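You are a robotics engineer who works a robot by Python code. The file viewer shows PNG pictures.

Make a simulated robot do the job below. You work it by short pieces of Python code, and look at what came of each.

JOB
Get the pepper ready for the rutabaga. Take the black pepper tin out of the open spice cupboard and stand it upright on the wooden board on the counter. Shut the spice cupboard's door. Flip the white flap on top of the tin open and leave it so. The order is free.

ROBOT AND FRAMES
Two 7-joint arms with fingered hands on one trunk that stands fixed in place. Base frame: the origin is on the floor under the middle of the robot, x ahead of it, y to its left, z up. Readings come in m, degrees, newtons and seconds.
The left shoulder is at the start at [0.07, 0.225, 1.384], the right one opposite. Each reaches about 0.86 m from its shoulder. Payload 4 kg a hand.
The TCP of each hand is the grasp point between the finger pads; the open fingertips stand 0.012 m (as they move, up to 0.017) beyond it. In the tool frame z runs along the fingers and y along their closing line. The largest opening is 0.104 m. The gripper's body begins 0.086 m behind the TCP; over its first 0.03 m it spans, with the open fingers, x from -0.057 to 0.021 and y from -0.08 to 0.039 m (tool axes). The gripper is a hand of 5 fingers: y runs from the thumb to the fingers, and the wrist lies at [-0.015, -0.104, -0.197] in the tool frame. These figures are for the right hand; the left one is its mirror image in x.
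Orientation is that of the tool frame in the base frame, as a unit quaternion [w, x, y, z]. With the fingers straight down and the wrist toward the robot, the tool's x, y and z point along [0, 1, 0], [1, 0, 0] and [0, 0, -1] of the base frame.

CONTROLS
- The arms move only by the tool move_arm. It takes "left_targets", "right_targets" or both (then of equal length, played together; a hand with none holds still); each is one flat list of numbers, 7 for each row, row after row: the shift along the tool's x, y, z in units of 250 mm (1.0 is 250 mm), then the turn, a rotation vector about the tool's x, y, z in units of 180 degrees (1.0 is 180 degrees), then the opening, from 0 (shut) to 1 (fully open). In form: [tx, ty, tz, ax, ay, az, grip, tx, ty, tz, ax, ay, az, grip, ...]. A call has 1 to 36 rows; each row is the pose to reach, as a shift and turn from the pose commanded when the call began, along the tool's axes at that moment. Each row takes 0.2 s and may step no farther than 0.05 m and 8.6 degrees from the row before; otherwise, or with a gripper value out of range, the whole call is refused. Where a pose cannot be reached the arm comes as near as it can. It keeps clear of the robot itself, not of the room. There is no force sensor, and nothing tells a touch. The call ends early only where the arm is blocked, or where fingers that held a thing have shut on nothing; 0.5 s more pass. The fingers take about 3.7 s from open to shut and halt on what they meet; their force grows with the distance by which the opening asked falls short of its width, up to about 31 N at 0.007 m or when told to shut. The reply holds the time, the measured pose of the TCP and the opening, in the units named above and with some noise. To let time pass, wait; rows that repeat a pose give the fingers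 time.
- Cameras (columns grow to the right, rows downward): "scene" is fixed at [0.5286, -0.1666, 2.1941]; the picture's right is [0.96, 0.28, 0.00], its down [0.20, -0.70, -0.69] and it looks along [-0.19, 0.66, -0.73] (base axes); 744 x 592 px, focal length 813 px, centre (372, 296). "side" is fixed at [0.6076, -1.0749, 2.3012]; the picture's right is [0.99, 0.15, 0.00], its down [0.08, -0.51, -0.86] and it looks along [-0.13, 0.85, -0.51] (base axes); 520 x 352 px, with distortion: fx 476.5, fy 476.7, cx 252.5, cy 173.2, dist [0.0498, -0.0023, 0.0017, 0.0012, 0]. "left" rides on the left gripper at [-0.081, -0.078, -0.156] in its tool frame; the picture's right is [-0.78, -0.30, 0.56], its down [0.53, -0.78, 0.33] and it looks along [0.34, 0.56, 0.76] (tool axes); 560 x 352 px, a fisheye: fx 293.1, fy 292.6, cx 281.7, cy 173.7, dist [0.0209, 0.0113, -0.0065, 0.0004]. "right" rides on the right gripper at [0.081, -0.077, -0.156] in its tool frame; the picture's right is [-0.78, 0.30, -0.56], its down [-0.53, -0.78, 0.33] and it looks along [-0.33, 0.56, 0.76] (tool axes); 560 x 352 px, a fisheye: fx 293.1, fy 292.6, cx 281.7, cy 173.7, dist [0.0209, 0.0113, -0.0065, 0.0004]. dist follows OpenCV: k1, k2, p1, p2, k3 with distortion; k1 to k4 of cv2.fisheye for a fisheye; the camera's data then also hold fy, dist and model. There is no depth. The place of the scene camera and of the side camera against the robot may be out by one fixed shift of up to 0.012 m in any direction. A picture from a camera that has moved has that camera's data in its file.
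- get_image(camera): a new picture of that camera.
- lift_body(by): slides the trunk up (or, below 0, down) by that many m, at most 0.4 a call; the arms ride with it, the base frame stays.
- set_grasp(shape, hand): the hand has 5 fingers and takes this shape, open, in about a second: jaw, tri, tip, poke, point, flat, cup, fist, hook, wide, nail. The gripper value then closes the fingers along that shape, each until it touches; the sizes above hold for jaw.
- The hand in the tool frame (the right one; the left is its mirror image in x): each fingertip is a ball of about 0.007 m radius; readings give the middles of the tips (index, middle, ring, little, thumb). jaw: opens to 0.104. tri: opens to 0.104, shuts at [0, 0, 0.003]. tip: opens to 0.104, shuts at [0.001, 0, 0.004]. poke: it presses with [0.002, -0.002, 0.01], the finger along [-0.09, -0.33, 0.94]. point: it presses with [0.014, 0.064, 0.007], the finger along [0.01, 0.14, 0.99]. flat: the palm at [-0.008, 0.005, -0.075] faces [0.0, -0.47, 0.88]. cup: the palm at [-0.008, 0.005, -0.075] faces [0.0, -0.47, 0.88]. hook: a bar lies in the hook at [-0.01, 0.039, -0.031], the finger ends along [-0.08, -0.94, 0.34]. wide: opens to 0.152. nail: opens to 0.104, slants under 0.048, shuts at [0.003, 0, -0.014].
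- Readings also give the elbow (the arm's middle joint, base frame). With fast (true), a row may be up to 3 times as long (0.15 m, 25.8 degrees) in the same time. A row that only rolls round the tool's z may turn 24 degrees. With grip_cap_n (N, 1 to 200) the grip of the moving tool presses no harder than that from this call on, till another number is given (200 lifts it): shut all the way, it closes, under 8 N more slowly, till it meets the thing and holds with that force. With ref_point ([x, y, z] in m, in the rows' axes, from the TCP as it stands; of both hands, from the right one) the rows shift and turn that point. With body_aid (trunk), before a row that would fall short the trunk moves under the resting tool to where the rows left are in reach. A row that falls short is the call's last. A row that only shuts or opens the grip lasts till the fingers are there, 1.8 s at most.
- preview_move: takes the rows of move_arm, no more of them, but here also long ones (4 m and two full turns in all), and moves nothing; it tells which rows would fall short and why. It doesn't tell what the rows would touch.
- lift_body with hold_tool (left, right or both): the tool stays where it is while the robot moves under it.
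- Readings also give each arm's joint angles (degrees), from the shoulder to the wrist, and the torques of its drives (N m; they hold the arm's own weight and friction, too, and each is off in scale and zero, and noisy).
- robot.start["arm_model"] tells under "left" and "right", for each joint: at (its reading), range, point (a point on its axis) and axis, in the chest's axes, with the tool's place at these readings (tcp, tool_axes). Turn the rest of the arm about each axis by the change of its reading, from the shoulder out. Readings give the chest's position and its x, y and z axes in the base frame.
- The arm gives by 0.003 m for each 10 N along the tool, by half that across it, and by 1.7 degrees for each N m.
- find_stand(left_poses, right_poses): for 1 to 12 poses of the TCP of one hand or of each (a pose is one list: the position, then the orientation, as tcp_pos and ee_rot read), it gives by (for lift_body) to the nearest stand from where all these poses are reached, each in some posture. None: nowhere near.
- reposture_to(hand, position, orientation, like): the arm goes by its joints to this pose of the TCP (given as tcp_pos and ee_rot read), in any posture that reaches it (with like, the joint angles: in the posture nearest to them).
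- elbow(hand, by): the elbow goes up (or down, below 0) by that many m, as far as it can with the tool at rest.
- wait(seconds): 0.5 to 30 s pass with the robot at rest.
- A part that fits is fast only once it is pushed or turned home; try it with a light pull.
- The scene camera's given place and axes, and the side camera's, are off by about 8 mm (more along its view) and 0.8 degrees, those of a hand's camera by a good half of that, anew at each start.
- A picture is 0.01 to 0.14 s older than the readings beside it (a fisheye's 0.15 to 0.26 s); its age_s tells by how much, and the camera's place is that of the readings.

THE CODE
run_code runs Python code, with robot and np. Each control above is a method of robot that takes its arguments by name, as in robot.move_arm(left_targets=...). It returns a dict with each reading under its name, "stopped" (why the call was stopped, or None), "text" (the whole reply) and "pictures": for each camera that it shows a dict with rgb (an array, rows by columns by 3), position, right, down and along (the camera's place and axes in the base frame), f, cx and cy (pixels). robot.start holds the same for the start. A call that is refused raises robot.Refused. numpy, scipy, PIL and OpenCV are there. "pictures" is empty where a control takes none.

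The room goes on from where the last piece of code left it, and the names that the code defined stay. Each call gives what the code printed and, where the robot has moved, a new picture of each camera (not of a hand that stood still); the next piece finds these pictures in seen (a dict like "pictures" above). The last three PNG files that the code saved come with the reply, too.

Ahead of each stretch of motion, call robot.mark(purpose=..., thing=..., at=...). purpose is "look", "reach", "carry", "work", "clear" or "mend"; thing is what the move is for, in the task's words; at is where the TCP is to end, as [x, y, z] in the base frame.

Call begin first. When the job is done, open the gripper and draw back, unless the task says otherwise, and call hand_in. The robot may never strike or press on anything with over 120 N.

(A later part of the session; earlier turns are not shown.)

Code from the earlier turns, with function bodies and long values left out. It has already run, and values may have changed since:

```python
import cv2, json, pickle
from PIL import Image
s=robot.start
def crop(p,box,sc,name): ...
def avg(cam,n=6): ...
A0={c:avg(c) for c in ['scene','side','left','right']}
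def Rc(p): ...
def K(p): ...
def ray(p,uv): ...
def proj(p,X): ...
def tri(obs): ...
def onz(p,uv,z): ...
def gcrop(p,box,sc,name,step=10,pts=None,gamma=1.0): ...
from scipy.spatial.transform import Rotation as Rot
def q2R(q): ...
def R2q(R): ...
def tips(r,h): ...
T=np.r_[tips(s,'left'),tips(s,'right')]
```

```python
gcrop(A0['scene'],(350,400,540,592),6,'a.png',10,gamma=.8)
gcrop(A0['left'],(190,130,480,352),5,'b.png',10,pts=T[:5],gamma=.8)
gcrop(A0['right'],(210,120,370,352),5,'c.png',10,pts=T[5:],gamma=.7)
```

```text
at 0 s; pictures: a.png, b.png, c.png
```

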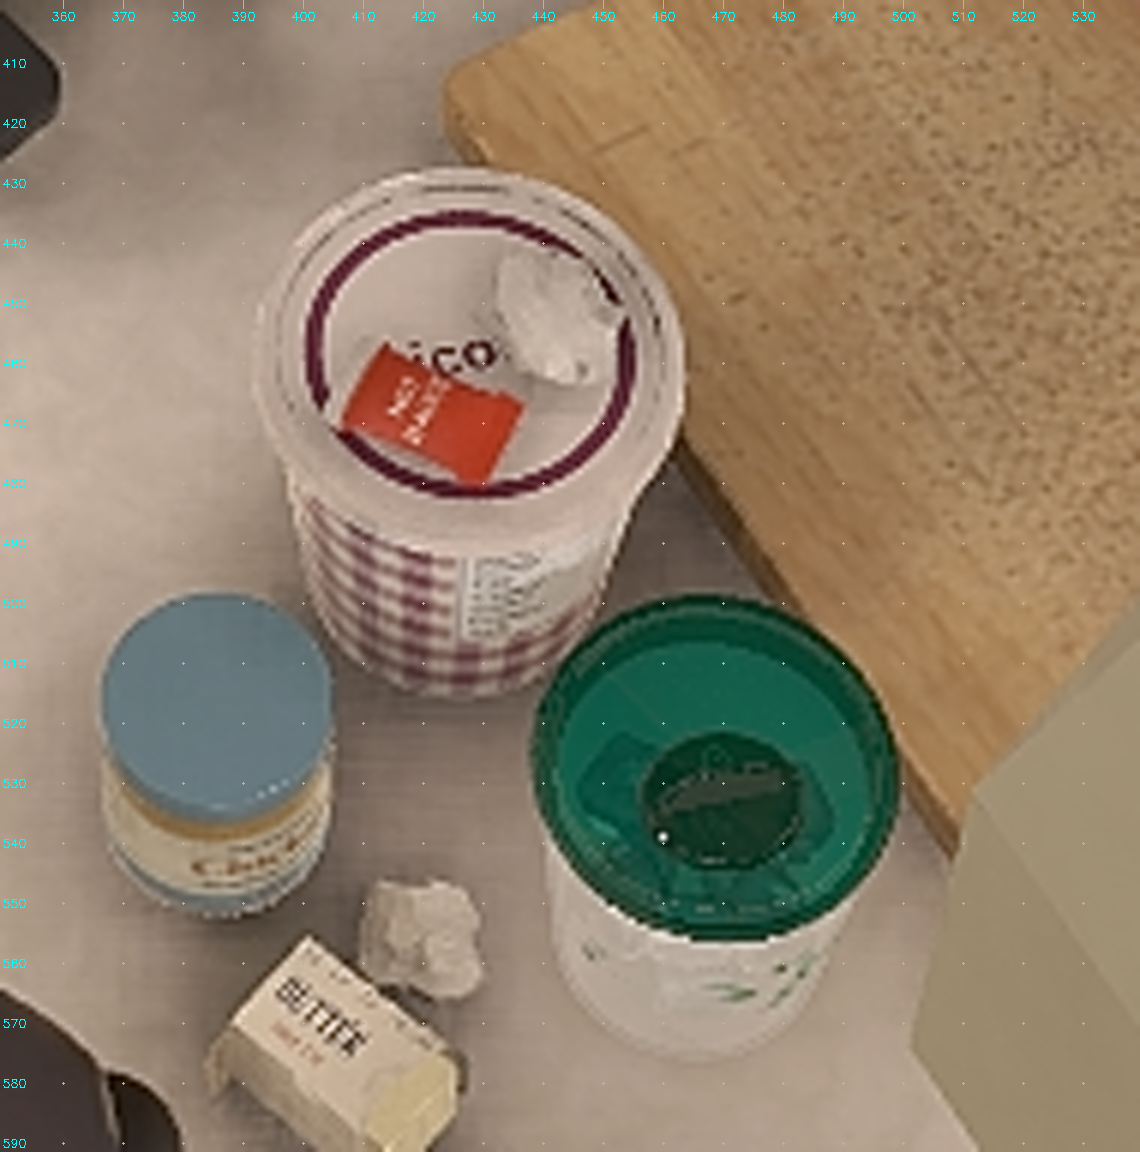

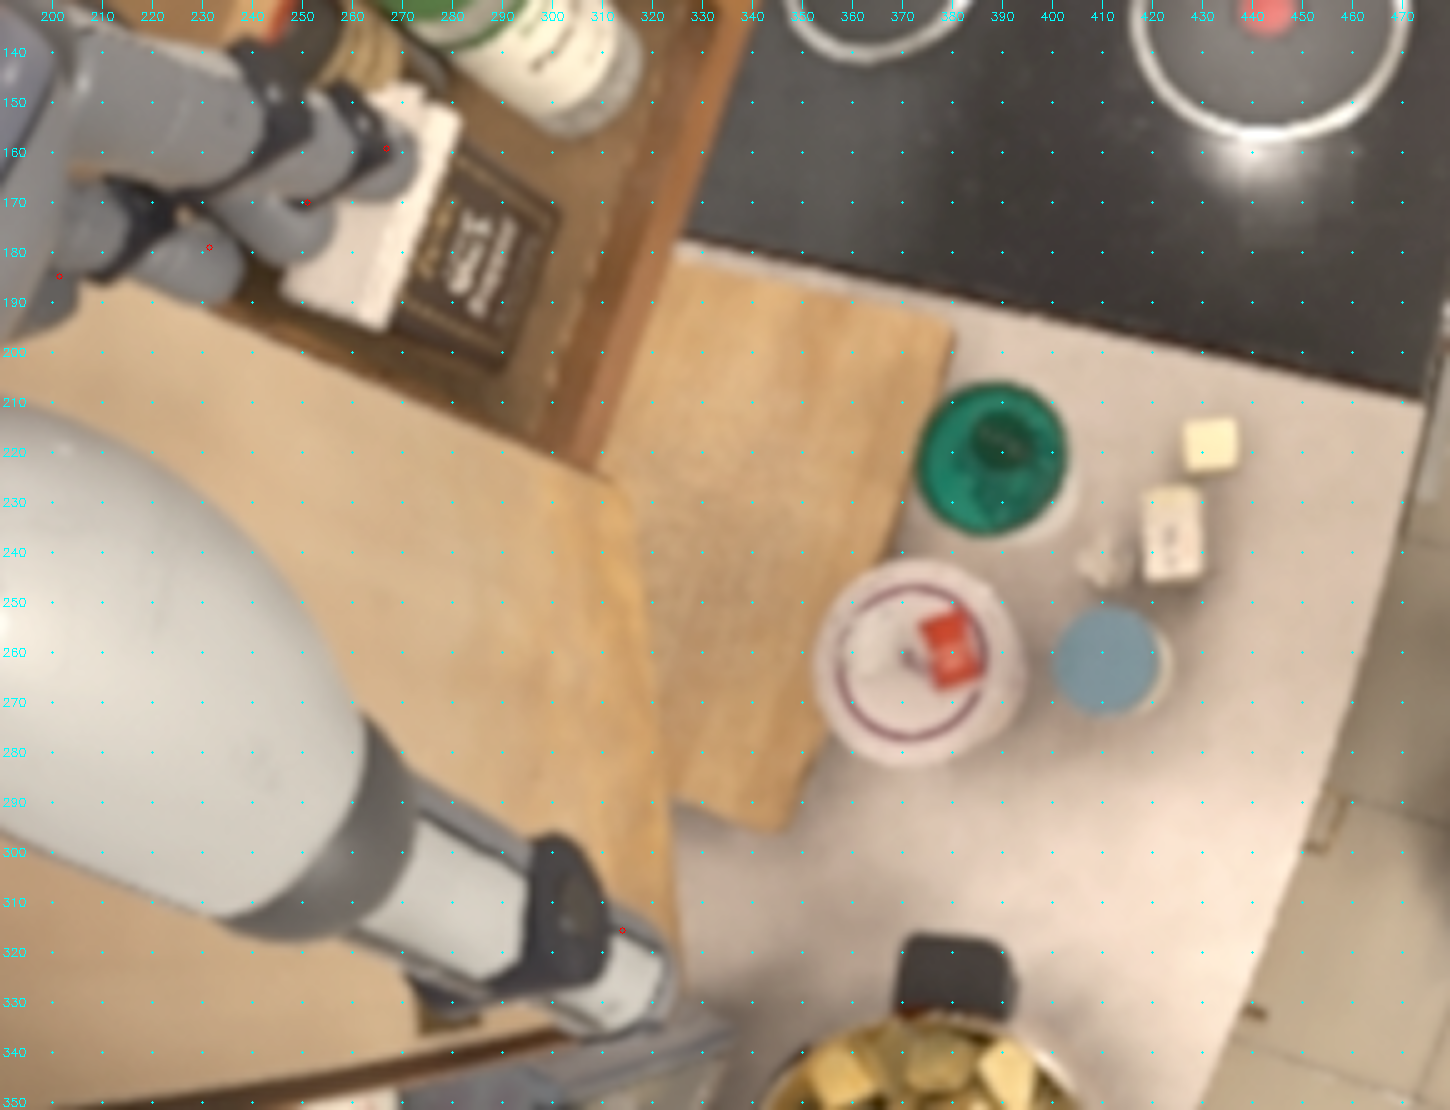

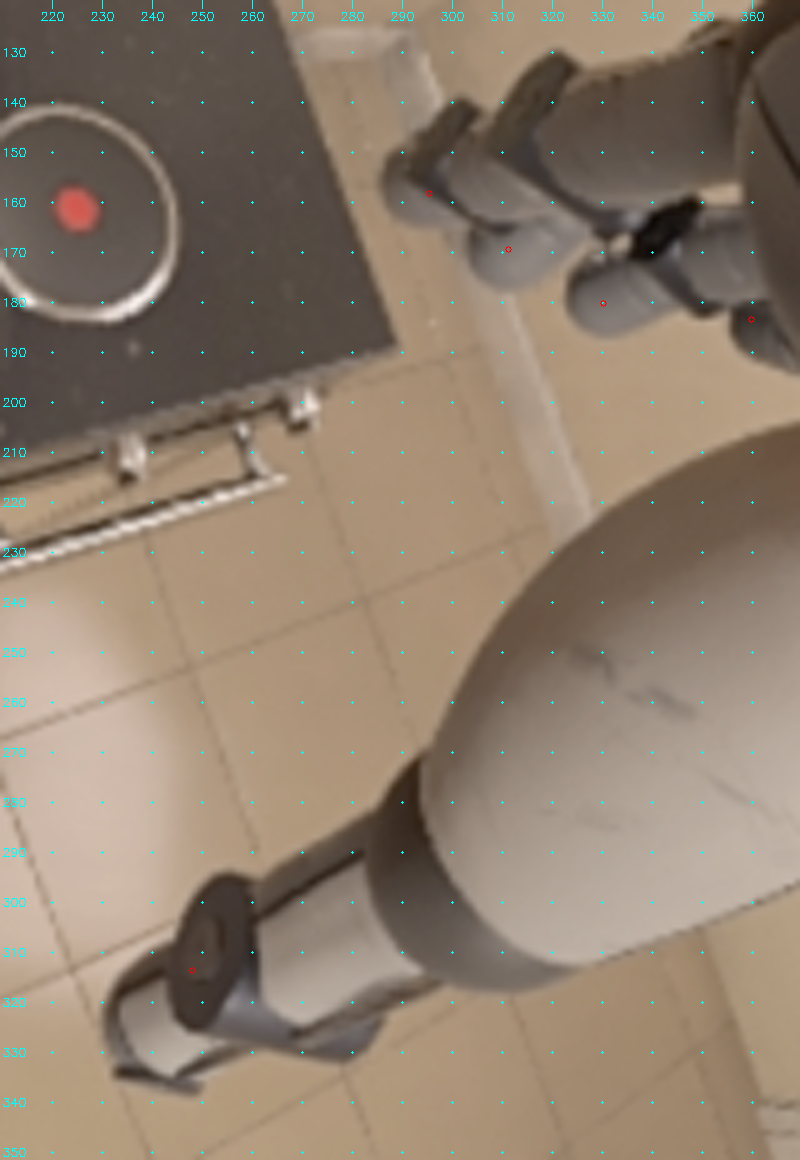

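```python
from scipy.optimize import least_squares
views={'scene':('scene',A0['scene']),'side':('side',A0['side']),'left0':('left',A0['left']),'right0':('right',A0['right'])}
OBS={
'burn1':{'left0':(443.2,131.5),'right0':(145.5,175.7),'side':(328.5,336.6)},
'burn2':{'left0':(365.6,122.3),'side':(384.3,300.7)},
'burn3':{'left0':(452.7,67.3),'right0':(224.8,161.4)},
'green':{'scene':(468.5,527.3),'left0':(388,221),'right0':(17.3,157.3),'side':(283.8,253.2)},
'blue':{'scene':(385.5,515.8),'left0':(410.6,261.8),'side':(251.8,256.2)},
'ric':{'scene':(427.8,458.5),'left0':(371.7,262),'side':(265.6,234)},
'pat':{'left0':(431.6,218.4),'right0':(47,204.5),'side':(270.2,288.4)},
'cupBRo':{'left0':(342.5,126.5),'right0':(59,46)},
'cupBRi':{'left0':(333.7,131.3),'right0':(45.5,38)},
'labBL':{'scene':(535,336),'left0':(289.5,199.5)},
'labBR':{'scene':(562,366),'left0':(299.3,173.3)},
'lidFLb':{'scene':(536,288),'left0':(266.5,196),'side':(297.8,149.3)},
'lidFRb':{'scene':(578.3,333.3),'left0':(282,153.3),'side':(311.8,157.8)},
'lidBLt':{'scene':(566,270.3),'left0':(245.3,188.3),'side':(306.7,143)},
'hoodb':{'right0':(129,103),'left0':(439.5,53.5),'scene':(501.3,573.5),'side':(298,201)},
'hoodt':{'right0':(141.5,57),'left0':(429,17),'scene':(511.5,532),'side':(298.5,177.5)},
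'boardFR':{'left0':(381,195.3),'right0':(51.5,139),'side':(311.3,273.2)},
'boardFL':{'left0':(346,297),'scene':(421.5,413)},
'boardBR':{'right0':(48.5,69.5),'side':(353,250.7)},
'ctrFR':{'left0':(474.5,210.5),'right0':(76,241),'side':(253.3,313.2)},
'butter':{'scene':(400.5,555.5),'left0':(418.5,245.5),'right0':(14,205.3),'side':(258.8,270.6)},
'shelfL':{'scene':(538,205.5),'side':(295.5,118.3)},
'red':{'scene':(638,131),'side':(321.8,91)},
}
KN=[('scene',T[4],(282,153.5),1.5),('scene',T[0],(393,178.5),1.5),('side',T[4],(220.8,94.7),.8),('side',T[0],(254.5,97.2),.8),('side',T[9],(233.5,179.3),.8),
('left0',T[0],(264,161),2),('left0',T[1],(247.5,173.5),2),('left0',T[2],(229.5,181.5),2),
('right0',T[5],(294.5,156.3),2),('right0',T[6],(311.5,168.7),2),('right0',T[7],(331,178.5),2)]
cams=['scene','side','left','right']
def corr(p,c):
    q=dict(p); R=Rc(p); q['position']=np.array(p['position'])+R@c[3:6]
    R2=R@Rot.from_rotvec(c[:3]).as_matrix(); q['right'],q['down'],q['along']=R2.T; return q
def BA(verbose=True):
    names=list(OBS)
    X0=np.array([tri([(views[v][1],uv) for v,uv in OBS[n].items()])[0] for n in names])
    def res(x):
        C=x[:24].reshape(4,6); X=x[24:].reshape(-1,3)
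        V={v:corr(p,C[cams.index(c)]) for v,(c,p) in views.items()}
        r=[]
        for n,Xi in zip(names,X):
            for v,uv in OBS[n].items(): r+=list((proj(V[v],Xi)[0]-uv)/0.7)
        for v,Xi,uv,sg in KN: r+=list((proj(V[v],Xi)[0]-uv)/sg)
        for i in range(4):
            r+=list(C[i,:3]/np.radians(.7 if i<2 else .4))+list(C[i,3:]/(.010 if i<2 else .004))
        return np.array(r)
    o=least_squares(res,np.r_[np.zeros(24),X0.ravel()],loss='soft_l1',x_scale=.01)
    C=dict(zip(cams,o.x[:24].reshape(4,6))); X=dict(zip(names,o.x[24:].reshape(-1,3)))
    V={v:corr(p,C[c]) for v,(c,p) in views.items()}
    if verbose:
        for c in cams: print(c,np.degrees(C[c][:3]),C[c][3:])
        for n in names: print(n,X[n],[np.round(proj(V[v],X[n])[0]-uv,1).tolist() for v,uv in OBS[n].items()])
        print([np.round(proj(V[v],Xi)[0]-uv,1).tolist() for v,Xi,uv,sg in KN])
    return C,X,V
CC,XX,V=BA()
```

```text
scene [-0.5024 -0.677  -0.2823] [0.0044 0.0061 0.0007]
side [ 0.1557  0.0759 -0.381 ] [-0.0043  0.0026 -0.0008]
left [ 0.2542  0.0526 -0.2543] [ 0.0016 -0.001   0.0038]
right [-0.1261 -0.185   0.0104] [0.0015 0.0006 0.0072]
burn1 [0.6949 0.1337 0.9175] [[0.1, -0.2], [-0.1, -0.2], [-0.2, 0.1]]
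burn2 [0.9064 0.3448 0.919 ] [[0.1, 0.0], [0.1, -0.0]]
burn3 [ 0.8995 -0.0669  0.9066] [[-0.0, -0.0], [-0.0, 0.0]]
green [0.5002 0.4423 1.0164] [[-0.1, -0.0], [-0.0, -0.0], [0.0, -0.1], [0.0, 0.1]]
blue [0.3669 0.4408 0.9837] [[0.1, 0.0], [0.1, 0.1], [-0.2, -0.1]]
ric [0.4117 0.5338 1.0332] [[0.1, -0.1], [0.2, -0.0], [-0.1, 0.1]]
pat [0.4603 0.3272 0.9265] [[0.2, 0.2], [0.1, -0.3], [-0.1, -0.0]]
cupBRo [0.6464 0.3925 1.3227] [[-0.2, -0.2], [-0.1, 0.3]]
cupBRi [0.6311 0.412  1.3445] [[0.2, 0.1], [0.1, -0.2]]
labBL [0.5373 0.5584 1.3591] [[0.2, -0.3], [0.8, 0.1]]
labBR [0.5783 0.5164 1.3608] [[0.1, -0.1], [0.3, 0.1]]
lidFLb [0.5254 0.5679 1.4374] [[-0.2, 0.5], [-0.6, 0.0], [0.0, -0.5]]
lidFRb [0.5858 0.5059 1.4395] [[-0.2, 0.2], [-0.2, 0.1], [0.9, -0.6]]
lidBLt [0.5574 0.598  1.4505] [[0.1, -0.2], [0.4, 0.1], [0.1, -0.0]]
hoodb [0.5518 0.1731 1.4617] [[0.2, -0.4], [-0.7, 0.3], [-0.3, 0.4], [-0.9, -0.5]]
hoodt [0.5516 0.1733 1.5452] [[0.1, 0.4], [0.2, -0.2], [0.3, -0.4], [-0.0, 0.3]]
boardFR [0.6171 0.4322 0.9335] [[-0.1, -0.6], [-0.4, -0.0], [-0.3, 0.4]]
boardFL [0.3664 0.682  0.9375] [[-0.5, -0.2], [-0.2, 0.1]]
boardBR [0.7921 0.6069 0.9366] [[-0.0, 0.2], [0.2, -0.2]]
ctrFR [0.4138 0.201  0.9145] [[-0.8, -0.0], [0.2, 3.6], [0.4, -0.2]]
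butter [0.4037 0.4006 0.9446] [[-0.0, -0.1], [0.5, 0.1], [-0.1, -0.4], [0.0, 0.2]]
shelfL [0.5082 0.5851 1.5572] [[0.0, 0.0], [-0.1, 0.0]]
red [0.5975 0.6159 1.6601] [[0.0, -0.0], [-0.1, 0.0]]
[[-0.8, 0.3], [0.4, 0.2], [0.1, 0.0], [-0.2, 0.5], [0.1, 0.3], [0.2, 0.4], [0.6, -1.0], [-1.2, -0.1], [0.2, -0.0], [-0.3, -0.8], [-0.2, 0.5]]
at 0 s; pictures: none, as the robot has not moved
```

```python
RK=Rot.from_euler('z',45,degrees=True).as_matrix()   # kitchen->base ; u into wall, v left
def k2b(x): return np.array(x,float)@RK.T
def b2k(x): return np.array(x,float)@RK
for n in XX: print(n,b2k(XX[n]))
def onk(p,uv,ax,val):
    o,d=ray(p,uv); o=b2k(o); d=b2k(d); return o+d*(val-o[ax])/d[ax]
def trik(d):
    X,r=tri([(V[v] if isinstance(v,str) else v,uv) for v,uv in d]); return b2k(X),[a.tolist() for a in r]
S=V['scene']
print('inner BL front',onk(S,(498,338.5),0,.736),onk(S,(498,338.5),2,1.3445))
print('inner BL back',onk(S,(509.5,333.5),2,1.3445))
print('inner wall floor',onk(S,(511.5,325),2,1.3445),onk(S,(534,315),2,1.3445))
print('tin bottom corner',onk(S,(567,374.5),2,1.3445),onk(S,(532,335),2,1.3445),onk(S,(590,364.5),2,1.3445))
print('salt top',trik([('scene',(626,336.5)),('left0',(271.5,116))]))
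print('catch',trik([('scene',(621,340)),('left0',(281,96))]),trik([('scene',(615,359)),('left0',(291.5,106))]))
print('door hinge-bottom',trik([('scene',(473,342)),('left0',(313,226))]))
for z in (1.32,1.33,1.34):
    print('door',z,onk(S,(473,342),2,z),onk(S,(351,288),2,z),onk(S,(483,343.5),2,z))
print('lid top corners',[onk(S,uv,2,1.449) for uv in [(537.5,282.5),(566,270.3),(610,314.5),(580,328.5),(562.5,307),(589,295.3),(590,323.5),(592.5,326),(603,321)]])
gcrop(A0['scene'],(330,0,560,360),4,'a.png',20,gamma=.7)
gcrop(A0['side'],(170,0,350,200),6,'b.png',10,gamma=.7)
gcrop(A0['scene'],(525,260,625,380),10,'c.png',10,gamma=.8)
```

```text
burn1 [ 0.5859 -0.3968  0.9175]
burn2 [ 0.8847 -0.3971  0.919 ]
burn3 [ 0.5888 -0.6834  0.9066]
green [ 0.6665 -0.041   1.0164]
blue [0.5712 0.0522 0.9837]
ric [0.6686 0.0863 1.0332]
pat [ 0.5569 -0.0941  0.9265]
cupBRo [ 0.7346 -0.1795  1.3227]
cupBRi [ 0.7376 -0.1549  1.3445]
labBL [0.7748 0.0149 1.3591]
labBR [ 0.774  -0.0438  1.3608]
lidFLb [0.7731 0.03   1.4374]
lidFRb [ 0.772  -0.0565  1.4395]
lidBLt [0.817  0.0287 1.4505]
hoodb [ 0.5126 -0.2677  1.4617]
hoodt [ 0.5126 -0.2675  1.5452]
boardFR [ 0.7419 -0.1308  0.9335]
boardFL [0.7413 0.2232 0.9375]
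boardBR [ 0.9892 -0.131   0.9366]
ctrFR [ 0.4347 -0.1505  0.9145]
butter [ 0.5688 -0.0022  0.9446]
shelfL [0.7731 0.0544 1.5572]
red [0.858  0.013  1.6601]
inner BL front [0.736  0.0429 1.346 ] [0.7369 0.0439 1.3445]
inner BL back [0.7555 0.0438 1.3445]
inner wall floor [0.7667 0.055  1.3445] [0.8045 0.0552 1.3445]
tin bottom corner [ 0.7811 -0.0493  1.3445] [0.7807 0.027  1.3445] [ 0.8176 -0.0505  1.3445]
salt top (array([ 0.7873, -0.1115,  1.4849]), [[0.8, -1.1], [0.8, 0.1]])
catch (array([ 0.7499, -0.1337,  1.5212]), [[-0.2, 0.3], [-0.2, -0.0]]) (array([ 0.7505, -0.1335,  1.4873]), [[-0.7, 0.8], [-0.6, -0.1]])
door hinge-bottom (array([0.7034, 0.0515, 1.3513]), [[1.5, -1.4], [1.4, 0.4]])
door 1.32 [0.7168 0.0708 1.32  ] [0.6157 0.2429 1.32  ] [0.7275 0.062  1.32  ]
door 1.33 [0.7116 0.0643 1.33  ] [0.6115 0.2343 1.33  ] [0.7221 0.0556 1.33  ]
door 1.34 [0.7063 0.0578 1.34  ] [0.6074 0.2258 1.34  ] [0.7167 0.0491 1.34  ]
lid top corners [array([0.7731, 0.0293, 1.449 ]), array([0.8178, 0.0295, 1.449 ]), array([ 0.8182, -0.0564,  1.449 ]), array([ 0.7724, -0.0569,  1.449 ]), array([ 0.7752, -0.0191,  1.449 ]), array([ 0.816, -0.019,  1.449]), array([ 0.7878, -0.0563,  1.449 ]), array([ 0.788 , -0.0609,  1.449 ]), array([ 0.8041, -0.0606,  1.449 ])]
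at 0 s; pictures: a.png, b.png, c.png
```

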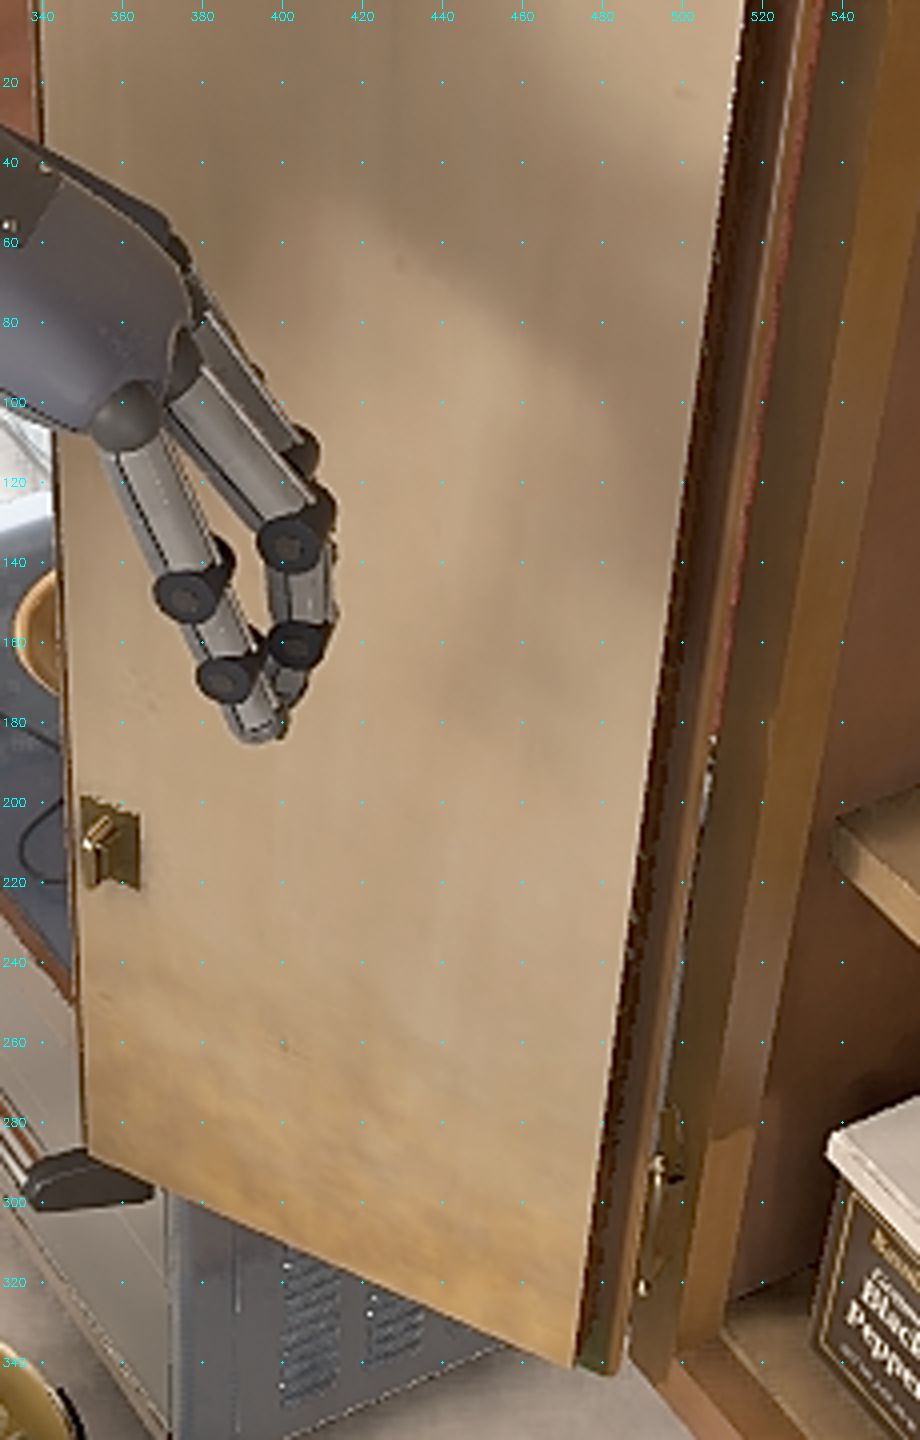

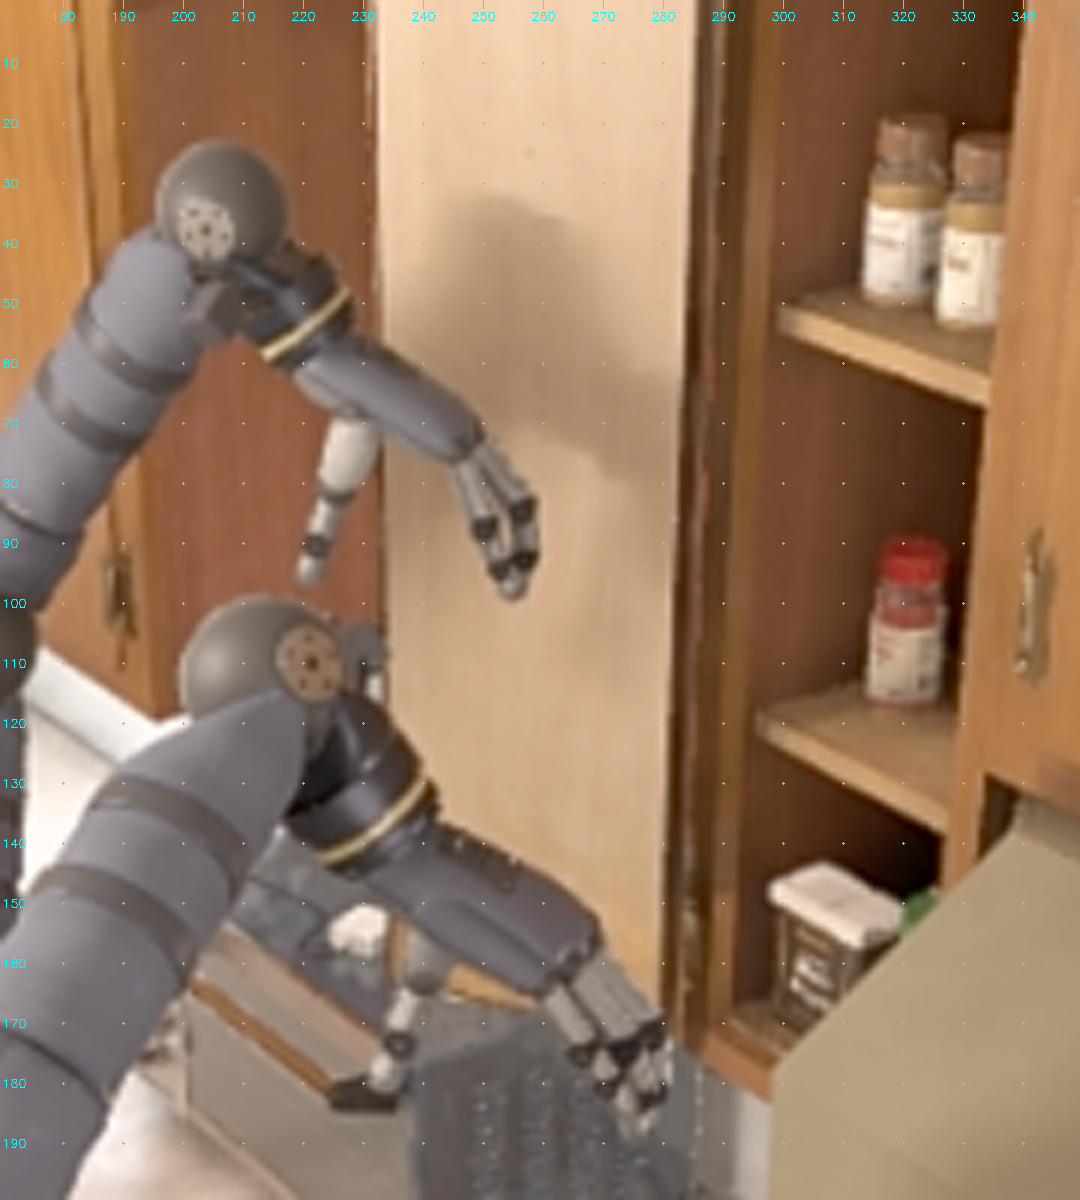

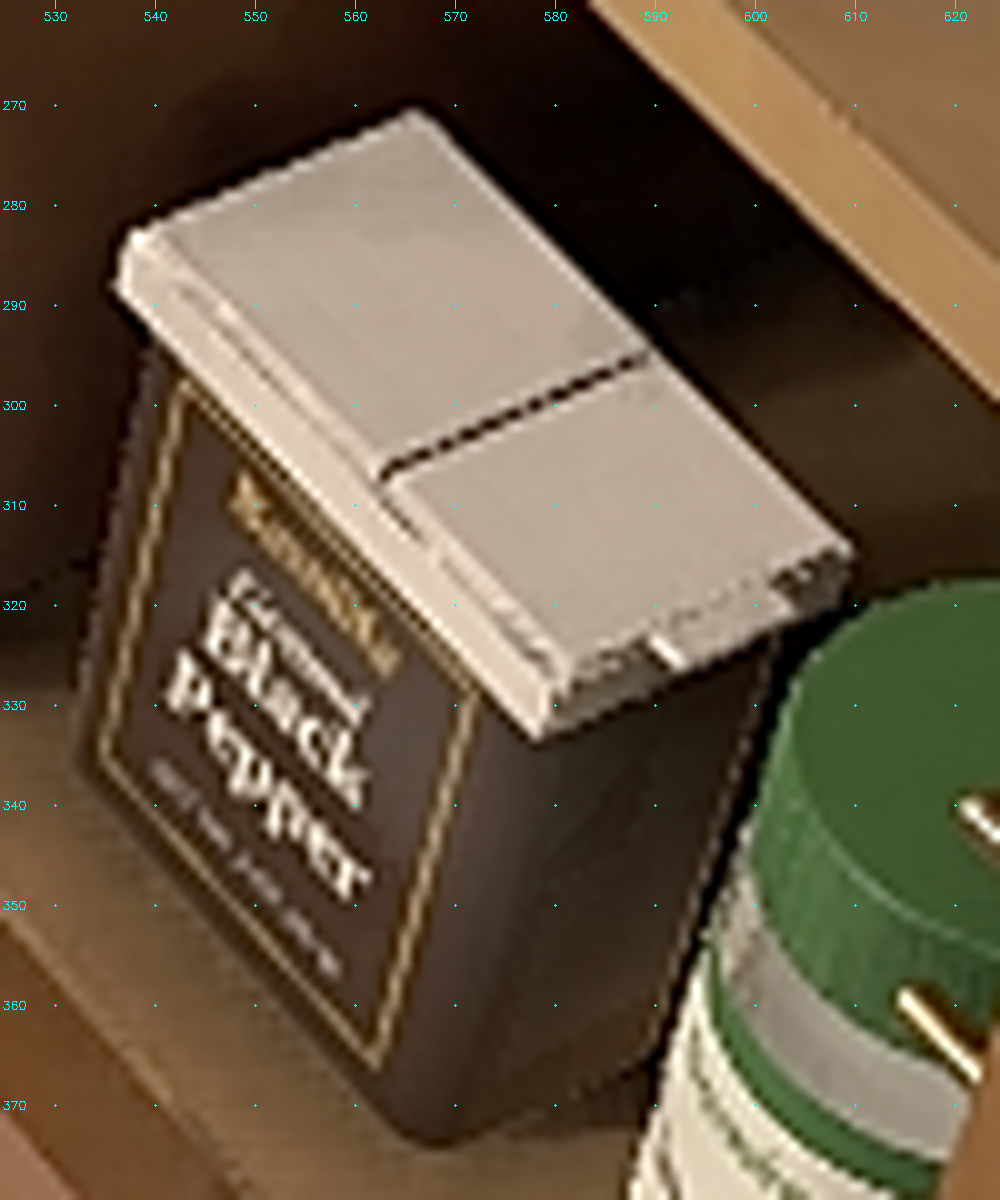

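```python
RL=q2R(s['left_ee_rot']); pL=np.array(s['left_tcp_pos'])
def ontool(p,uv,R,t,ax,val):
    o,d=ray(p,uv); o=(o-t)@R; d=d@R; return o+d*(val-o[ax])/d[ax]
for n,a,b in [('iPIP',(376,149),(250.2,87.5)),('iDIP',(385.5,169.5),(252.7,94.3)),('mPIP',(401.5,136),(256.3,84.7)),('mDIP',(403.5,161),(256.8,93)),('iMCP',(360.5,103),(246.5,75.5)),('tIP',(280.5,143),(222,90.3))]:
    X,r=tri([(V['scene'],a),(V['side'],b)]); print(n,(X-pL)@RL,r,[ontool(S,a,RL,pL,0,x) for x in (-.02,-.01,0)])
X,r=tri([(V['scene'],(280.5,143)),(V['left0'],(304,311))]); print('tIP',(X-pL)@RL,r)
X,r=tri([(V['scene'],(376,149)),(V['left0'],(244,147))]); print('iPIP',(X-pL)@RL,r)
X,r=tri([(V['scene'],(385.5,169.5)),(V['left0'],(261.5,153))]); print('iDIP',(X-pL)@RL,r)
gcrop(A0['scene'],(150,0,440,200),5,'a.png',20,gamma=.6)
gcrop(A0['side'],(190,15,300,200),7,'b.png',10,gamma=.6)
gcrop(A0['scene'],(0,330,400,592),3,'c.png',20,gamma=.6)
```

```text
iPIP [-0.0165  0.0444 -0.0365] [array([0.8, 0.3]), array([-0.2, -0.1])] [array([-0.02  ,  0.0448, -0.0395]), array([-0.01  ,  0.0418, -0.0317]), array([ 0.    ,  0.0388, -0.0238])]
iDIP [-0.0122  0.0524 -0.0116] [array([0.7, 0.3]), array([-0.2, -0.1])] [array([-0.02  ,  0.0539, -0.0182]), array([-0.01  ,  0.0511, -0.0099]), array([ 0.    ,  0.0483, -0.0017])]
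mPIP [ 0.0061  0.0619 -0.0391] [array([0.3, 0.1]), array([-0.1, -0. ])] [array([-0.02  ,  0.0683, -0.0587]), array([-0.01  ,  0.0657, -0.0512]), array([ 0.    ,  0.0631, -0.0437])]
mDIP [ 0.0086  0.0637 -0.0089] [array([0.1, 0.1]), array([-0., -0.])] [array([-0.02  ,  0.0708, -0.0317]), array([-0.01  ,  0.0683, -0.0237]), array([ 0.    ,  0.0657, -0.0157])]
iMCP [-0.0038  0.028  -0.0733] [array([2.7, 1.4]), array([-0.7, -0.4])] [array([-0.02  ,  0.0307, -0.0857]), array([-0.01  ,  0.0275, -0.0787]), array([ 0.    ,  0.0242, -0.0716])]
tIP [-0.0099 -0.053  -0.0179] [array([0.8, 0.5]), array([-0.2, -0.1])] [array([-0.02  , -0.0491, -0.0264]), array([-0.01  , -0.0538, -0.0183]), array([ 0.    , -0.0584, -0.0103])]
tIP [-0.0096 -0.054  -0.0179] [array([-0.1,  0.1]), array([-0.2, -0.1])]
iPIP [-0.0153  0.0434 -0.0358] [array([ 0., -0.]), array([0., 0.])]
iDIP [-0.0136  0.0521 -0.0128] [array([-0. ,  0.1]), array([-0.1, -0. ])]
at 0 s; pictures: a.png, b.png, c.png
```

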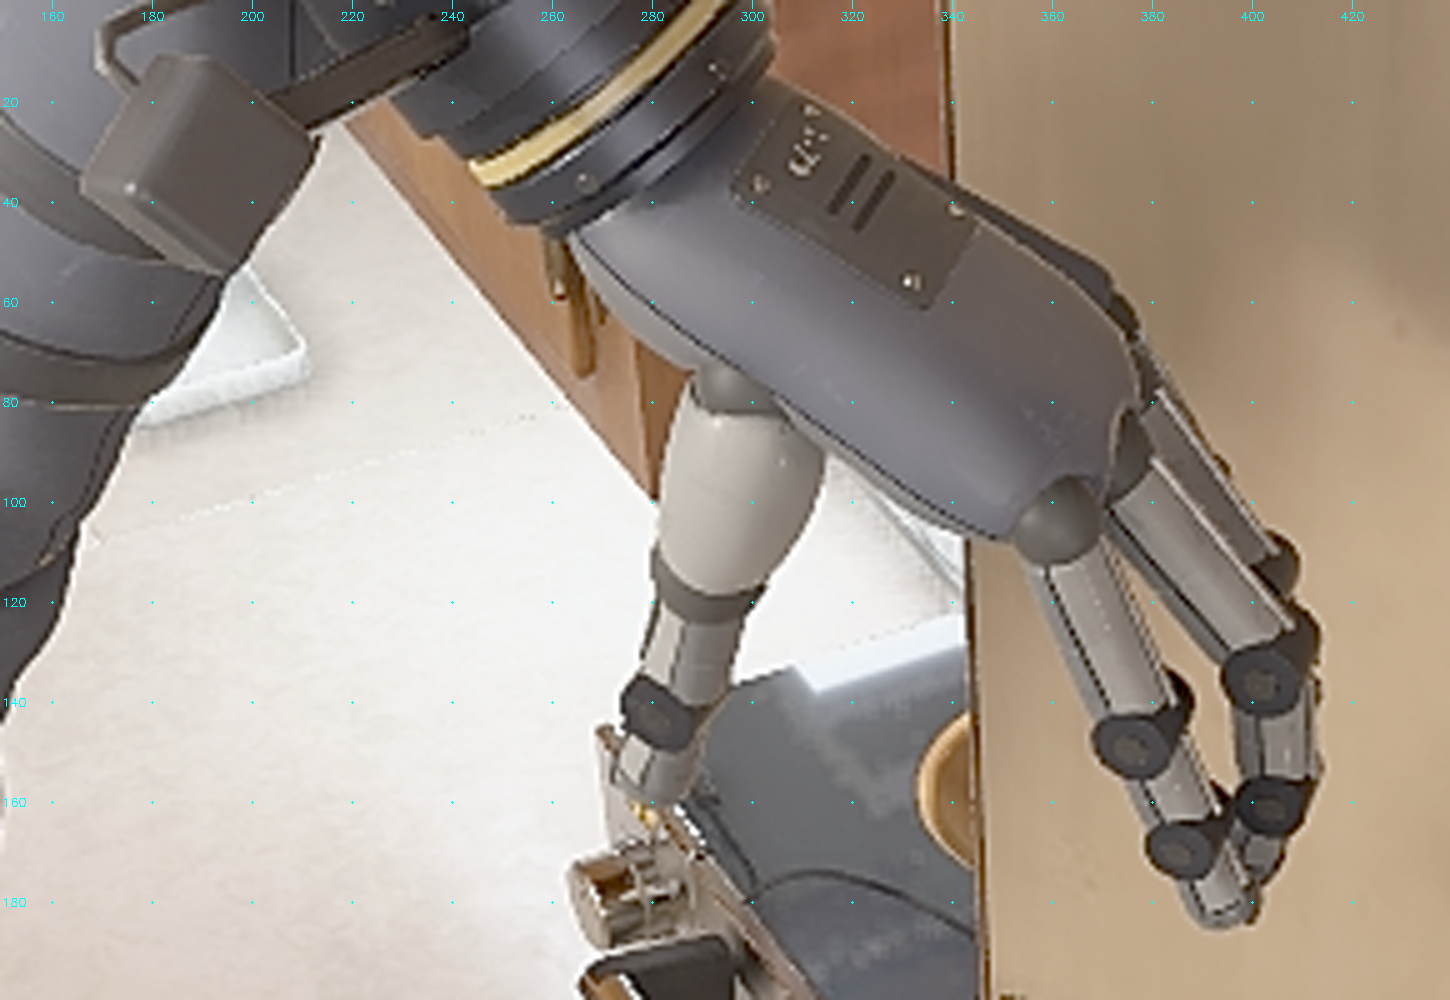

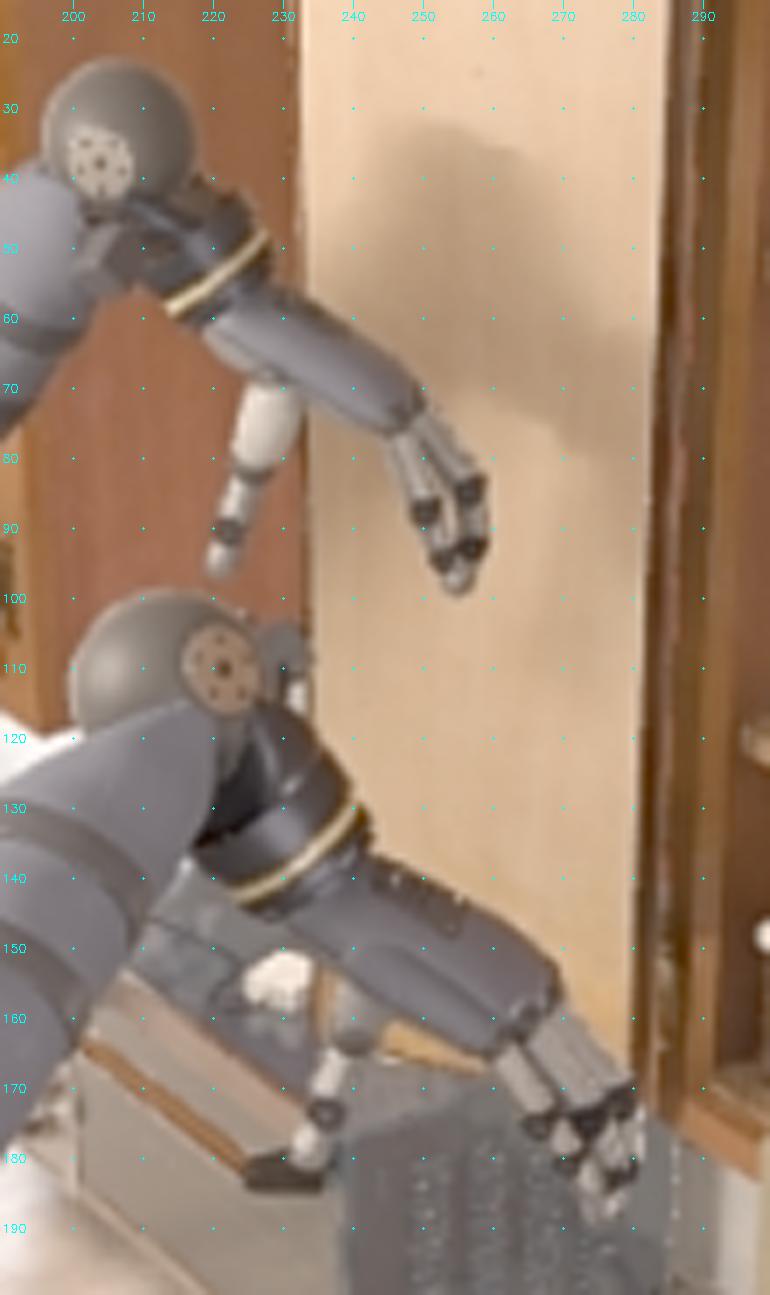

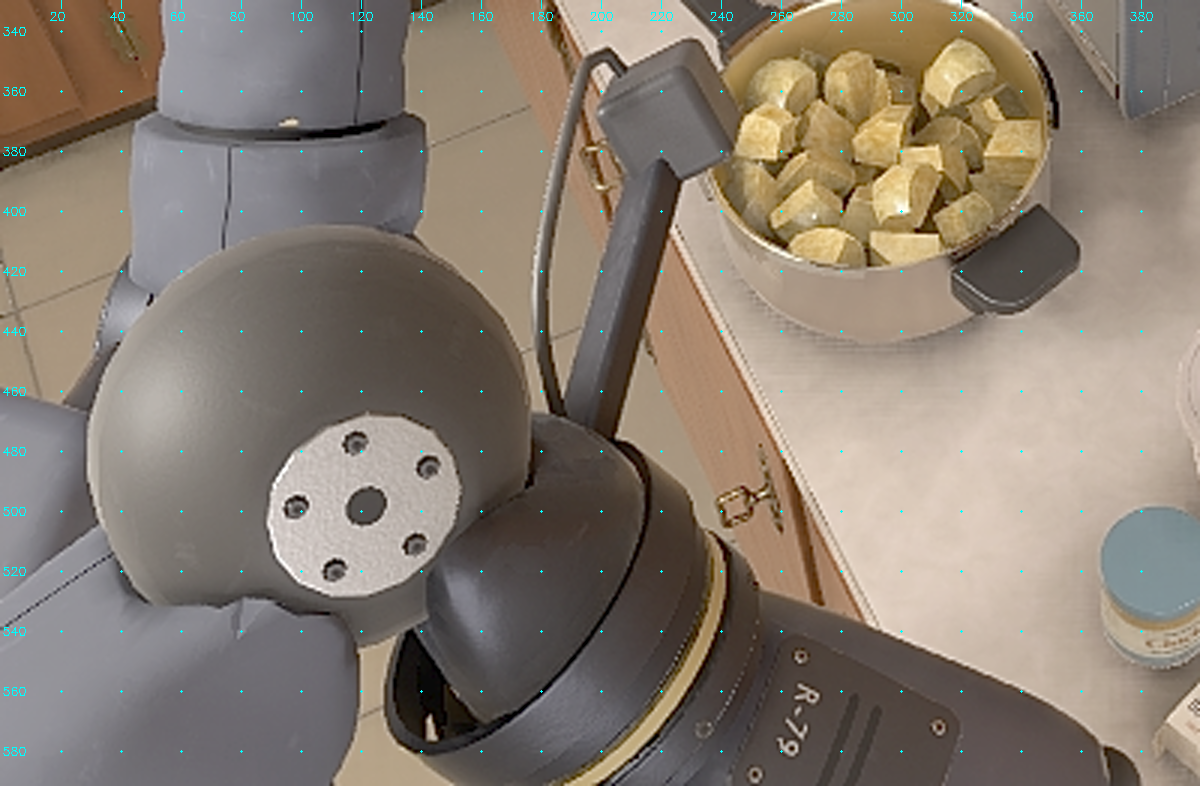

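```python
print('pot rim c',trik([('scene',(293,372)),('side',(208,216.5))]))
print('pot handle end',trik([('scene',(204,301)),('side',(178,204))]))
print('pot lug',trik([('scene',(341,415)),('side',(229.5,228)),('left0',(381,324))]))
print('oven bottom corner',trik([('scene',(376,369)),('side',(241,218))]))
print('oven handle end',trik([('scene',(338,297)),('side',(225,182))]))
print('oven top corner',onk(V['side'],(238,176),1,.45))
print('left cupboard corner',onk(V['side'],(196,119),2,1.3227))
for z in (1.0,1.02): print([onk(S,uv,2,z) for uv in [(236,380),(351,370),(295,325),(290,418),(204,301)]])
print('ric r',[onk(S,uv,2,1.033) for uv in [(392,460),(463.5,460)]],'green r',[onk(S,uv,2,1.016) for uv in [(438,527),(499.5,527)]])
print('foil',trik([('scene',(442,450)),('side',(270.5,231.5))]))
# door free edge as vertical line: intersect in plan
def plan_line(p,uvs):
    ds=[b2k(ray(p,uv)[1])[:2] for uv in uvs]; ds=[d/np.linalg.norm(d) for d in ds]
    return b2k(p['position'])[:2],np.mean(ds,0),ds
def isect(L):
    A=np.zeros((2,2));b=np.zeros(2)
    for o,d,_ in L:
        d=d/np.linalg.norm(d);M=np.eye(2)-np.outer(d,d);A+=M;b+=M@o
    return np.linalg.solve(A,b)
L=[plan_line(S,[(351.5,285),(339.5,5)]),plan_line(V['side'],[(232.5,5),(233.7,95)]),plan_line(V['left0'],[(300,334),(210,349.5)])]
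print(L);print('door edge',isect(L))
print('hinge',trik([('scene',(494,289.5)),('side',(284.6,151))]),trik([('scene',(490,321)),('side',(284,163.5))]),onk(S,(494,289.5),0,.731),onk(S,(490,321),0,.731))
print('salt L edge',[plan_line(S,[(599.5,343),(582,402)]),plan_line(V['left0'],[(262,127),(297,155)]),plan_line(V['left0'],[(286,105),(316,135)]),plan_line(V['right0'],[(8,2),(10,17)]),plan_line(V['right0'],[(41.5,2),(41,15)])])
gcrop(A0['side'],(150,150,300,260),8,'b.png',10,gamma=.8)
gcrop(A0['left'],(60,250,400,352),4,'a.png',20,gamma=.8)
```

```text
pot rim c (array([0.5562, 0.3756, 1.0024]), [[0.1, 0.0], [-0.0, -0.0]])
pot handle end (array([0.4893, 0.5934, 0.9963]), [[12.6, 8.5], [-5.2, -3.2]])
pot lug (array([0.5884, 0.2467, 1.0031]), [[-0.5, 1.4], [-0.3, -0.2], [-0.8, -0.2]])
oven bottom corner (array([0.7165, 0.3459, 0.9445]), [[1.8, 0.6], [-0.7, -0.2]])
oven handle end (array([0.6543, 0.3759, 1.154 ]), [[-0.0, -0.0], [0.0, 0.0]])
oven top corner [0.7764 0.45   1.107 ]
left cupboard corner [0.7152 0.7246 1.3227]
[array([0.4577, 0.4105, 1.    ]), array([0.6523, 0.3309, 1.    ]), array([0.6073, 0.4796, 1.    ]), array([0.51  , 0.2879, 1.    ]), array([0.4748, 0.6232, 1.    ])]
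[array([0.4544, 0.3952, 1.02  ]), array([0.6457, 0.317 , 1.02  ]), array([0.6015, 0.4632, 1.02  ]), array([0.5058, 0.2747, 1.02  ]), array([0.4711, 0.6044, 1.02  ])]
ric r [array([0.6156, 0.1118, 1.033 ]), array([0.7181, 0.0562, 1.033 ])] green r [array([ 0.6253, -0.0179,  1.016 ]), array([ 0.7094, -0.0634,  1.016 ])]
foil (array([0.6976, 0.0891, 1.0325]), [[0.1, 0.0], [-0.1, -0.0]])
[(array([ 0.2579, -0.4972]), array([0.4348, 0.9005]), [array([0.4362, 0.8999]), array([0.4334, 0.9012])]), (array([-0.3351, -1.1888]), array([0.5551, 0.8318]), [array([0.5552, 0.8317]), array([0.555 , 0.8319])]), (array([0.4151, 0.0696]), array([0.7827, 0.6224]), [array([0.7834, 0.6216]), array([0.7821, 0.6232])])]
door edge [0.6045 0.22  ]
hinge (array([0.7324, 0.0613, 1.4268]), [[0.4, 0.1], [-0.1, -0.0]]) (array([0.7264, 0.0535, 1.3765]), [[-0.1, -0.0], [0.0, 0.0]]) [0.731  0.0604 1.4285] [0.731  0.0588 1.3686]
salt L edge [(array([ 0.2579, -0.4972]), array([0.785 , 0.6195]), [array([0.7845, 0.6202]), array([0.7856, 0.6188])]), (array([0.4151, 0.0696]), array([ 0.9278, -0.373 ]), [array([ 0.9266, -0.376 ]), array([ 0.929, -0.37 ])]), (array([0.4151, 0.0696]), array([ 0.8634, -0.5045]), [array([ 0.8618, -0.5073]), array([ 0.8651, -0.5016])]), (array([ 0.3242, -0.1957]), array([0.9717, 0.2362]), [array([0.9716, 0.2365]), array([0.9718, 0.2359])]), (array([ 0.3242, -0.1957]), array([0.9938, 0.1111]), [array([0.994 , 0.1094]), array([0.9936, 0.1128])])]
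at 0 s; pictures: b.png, a.png
```

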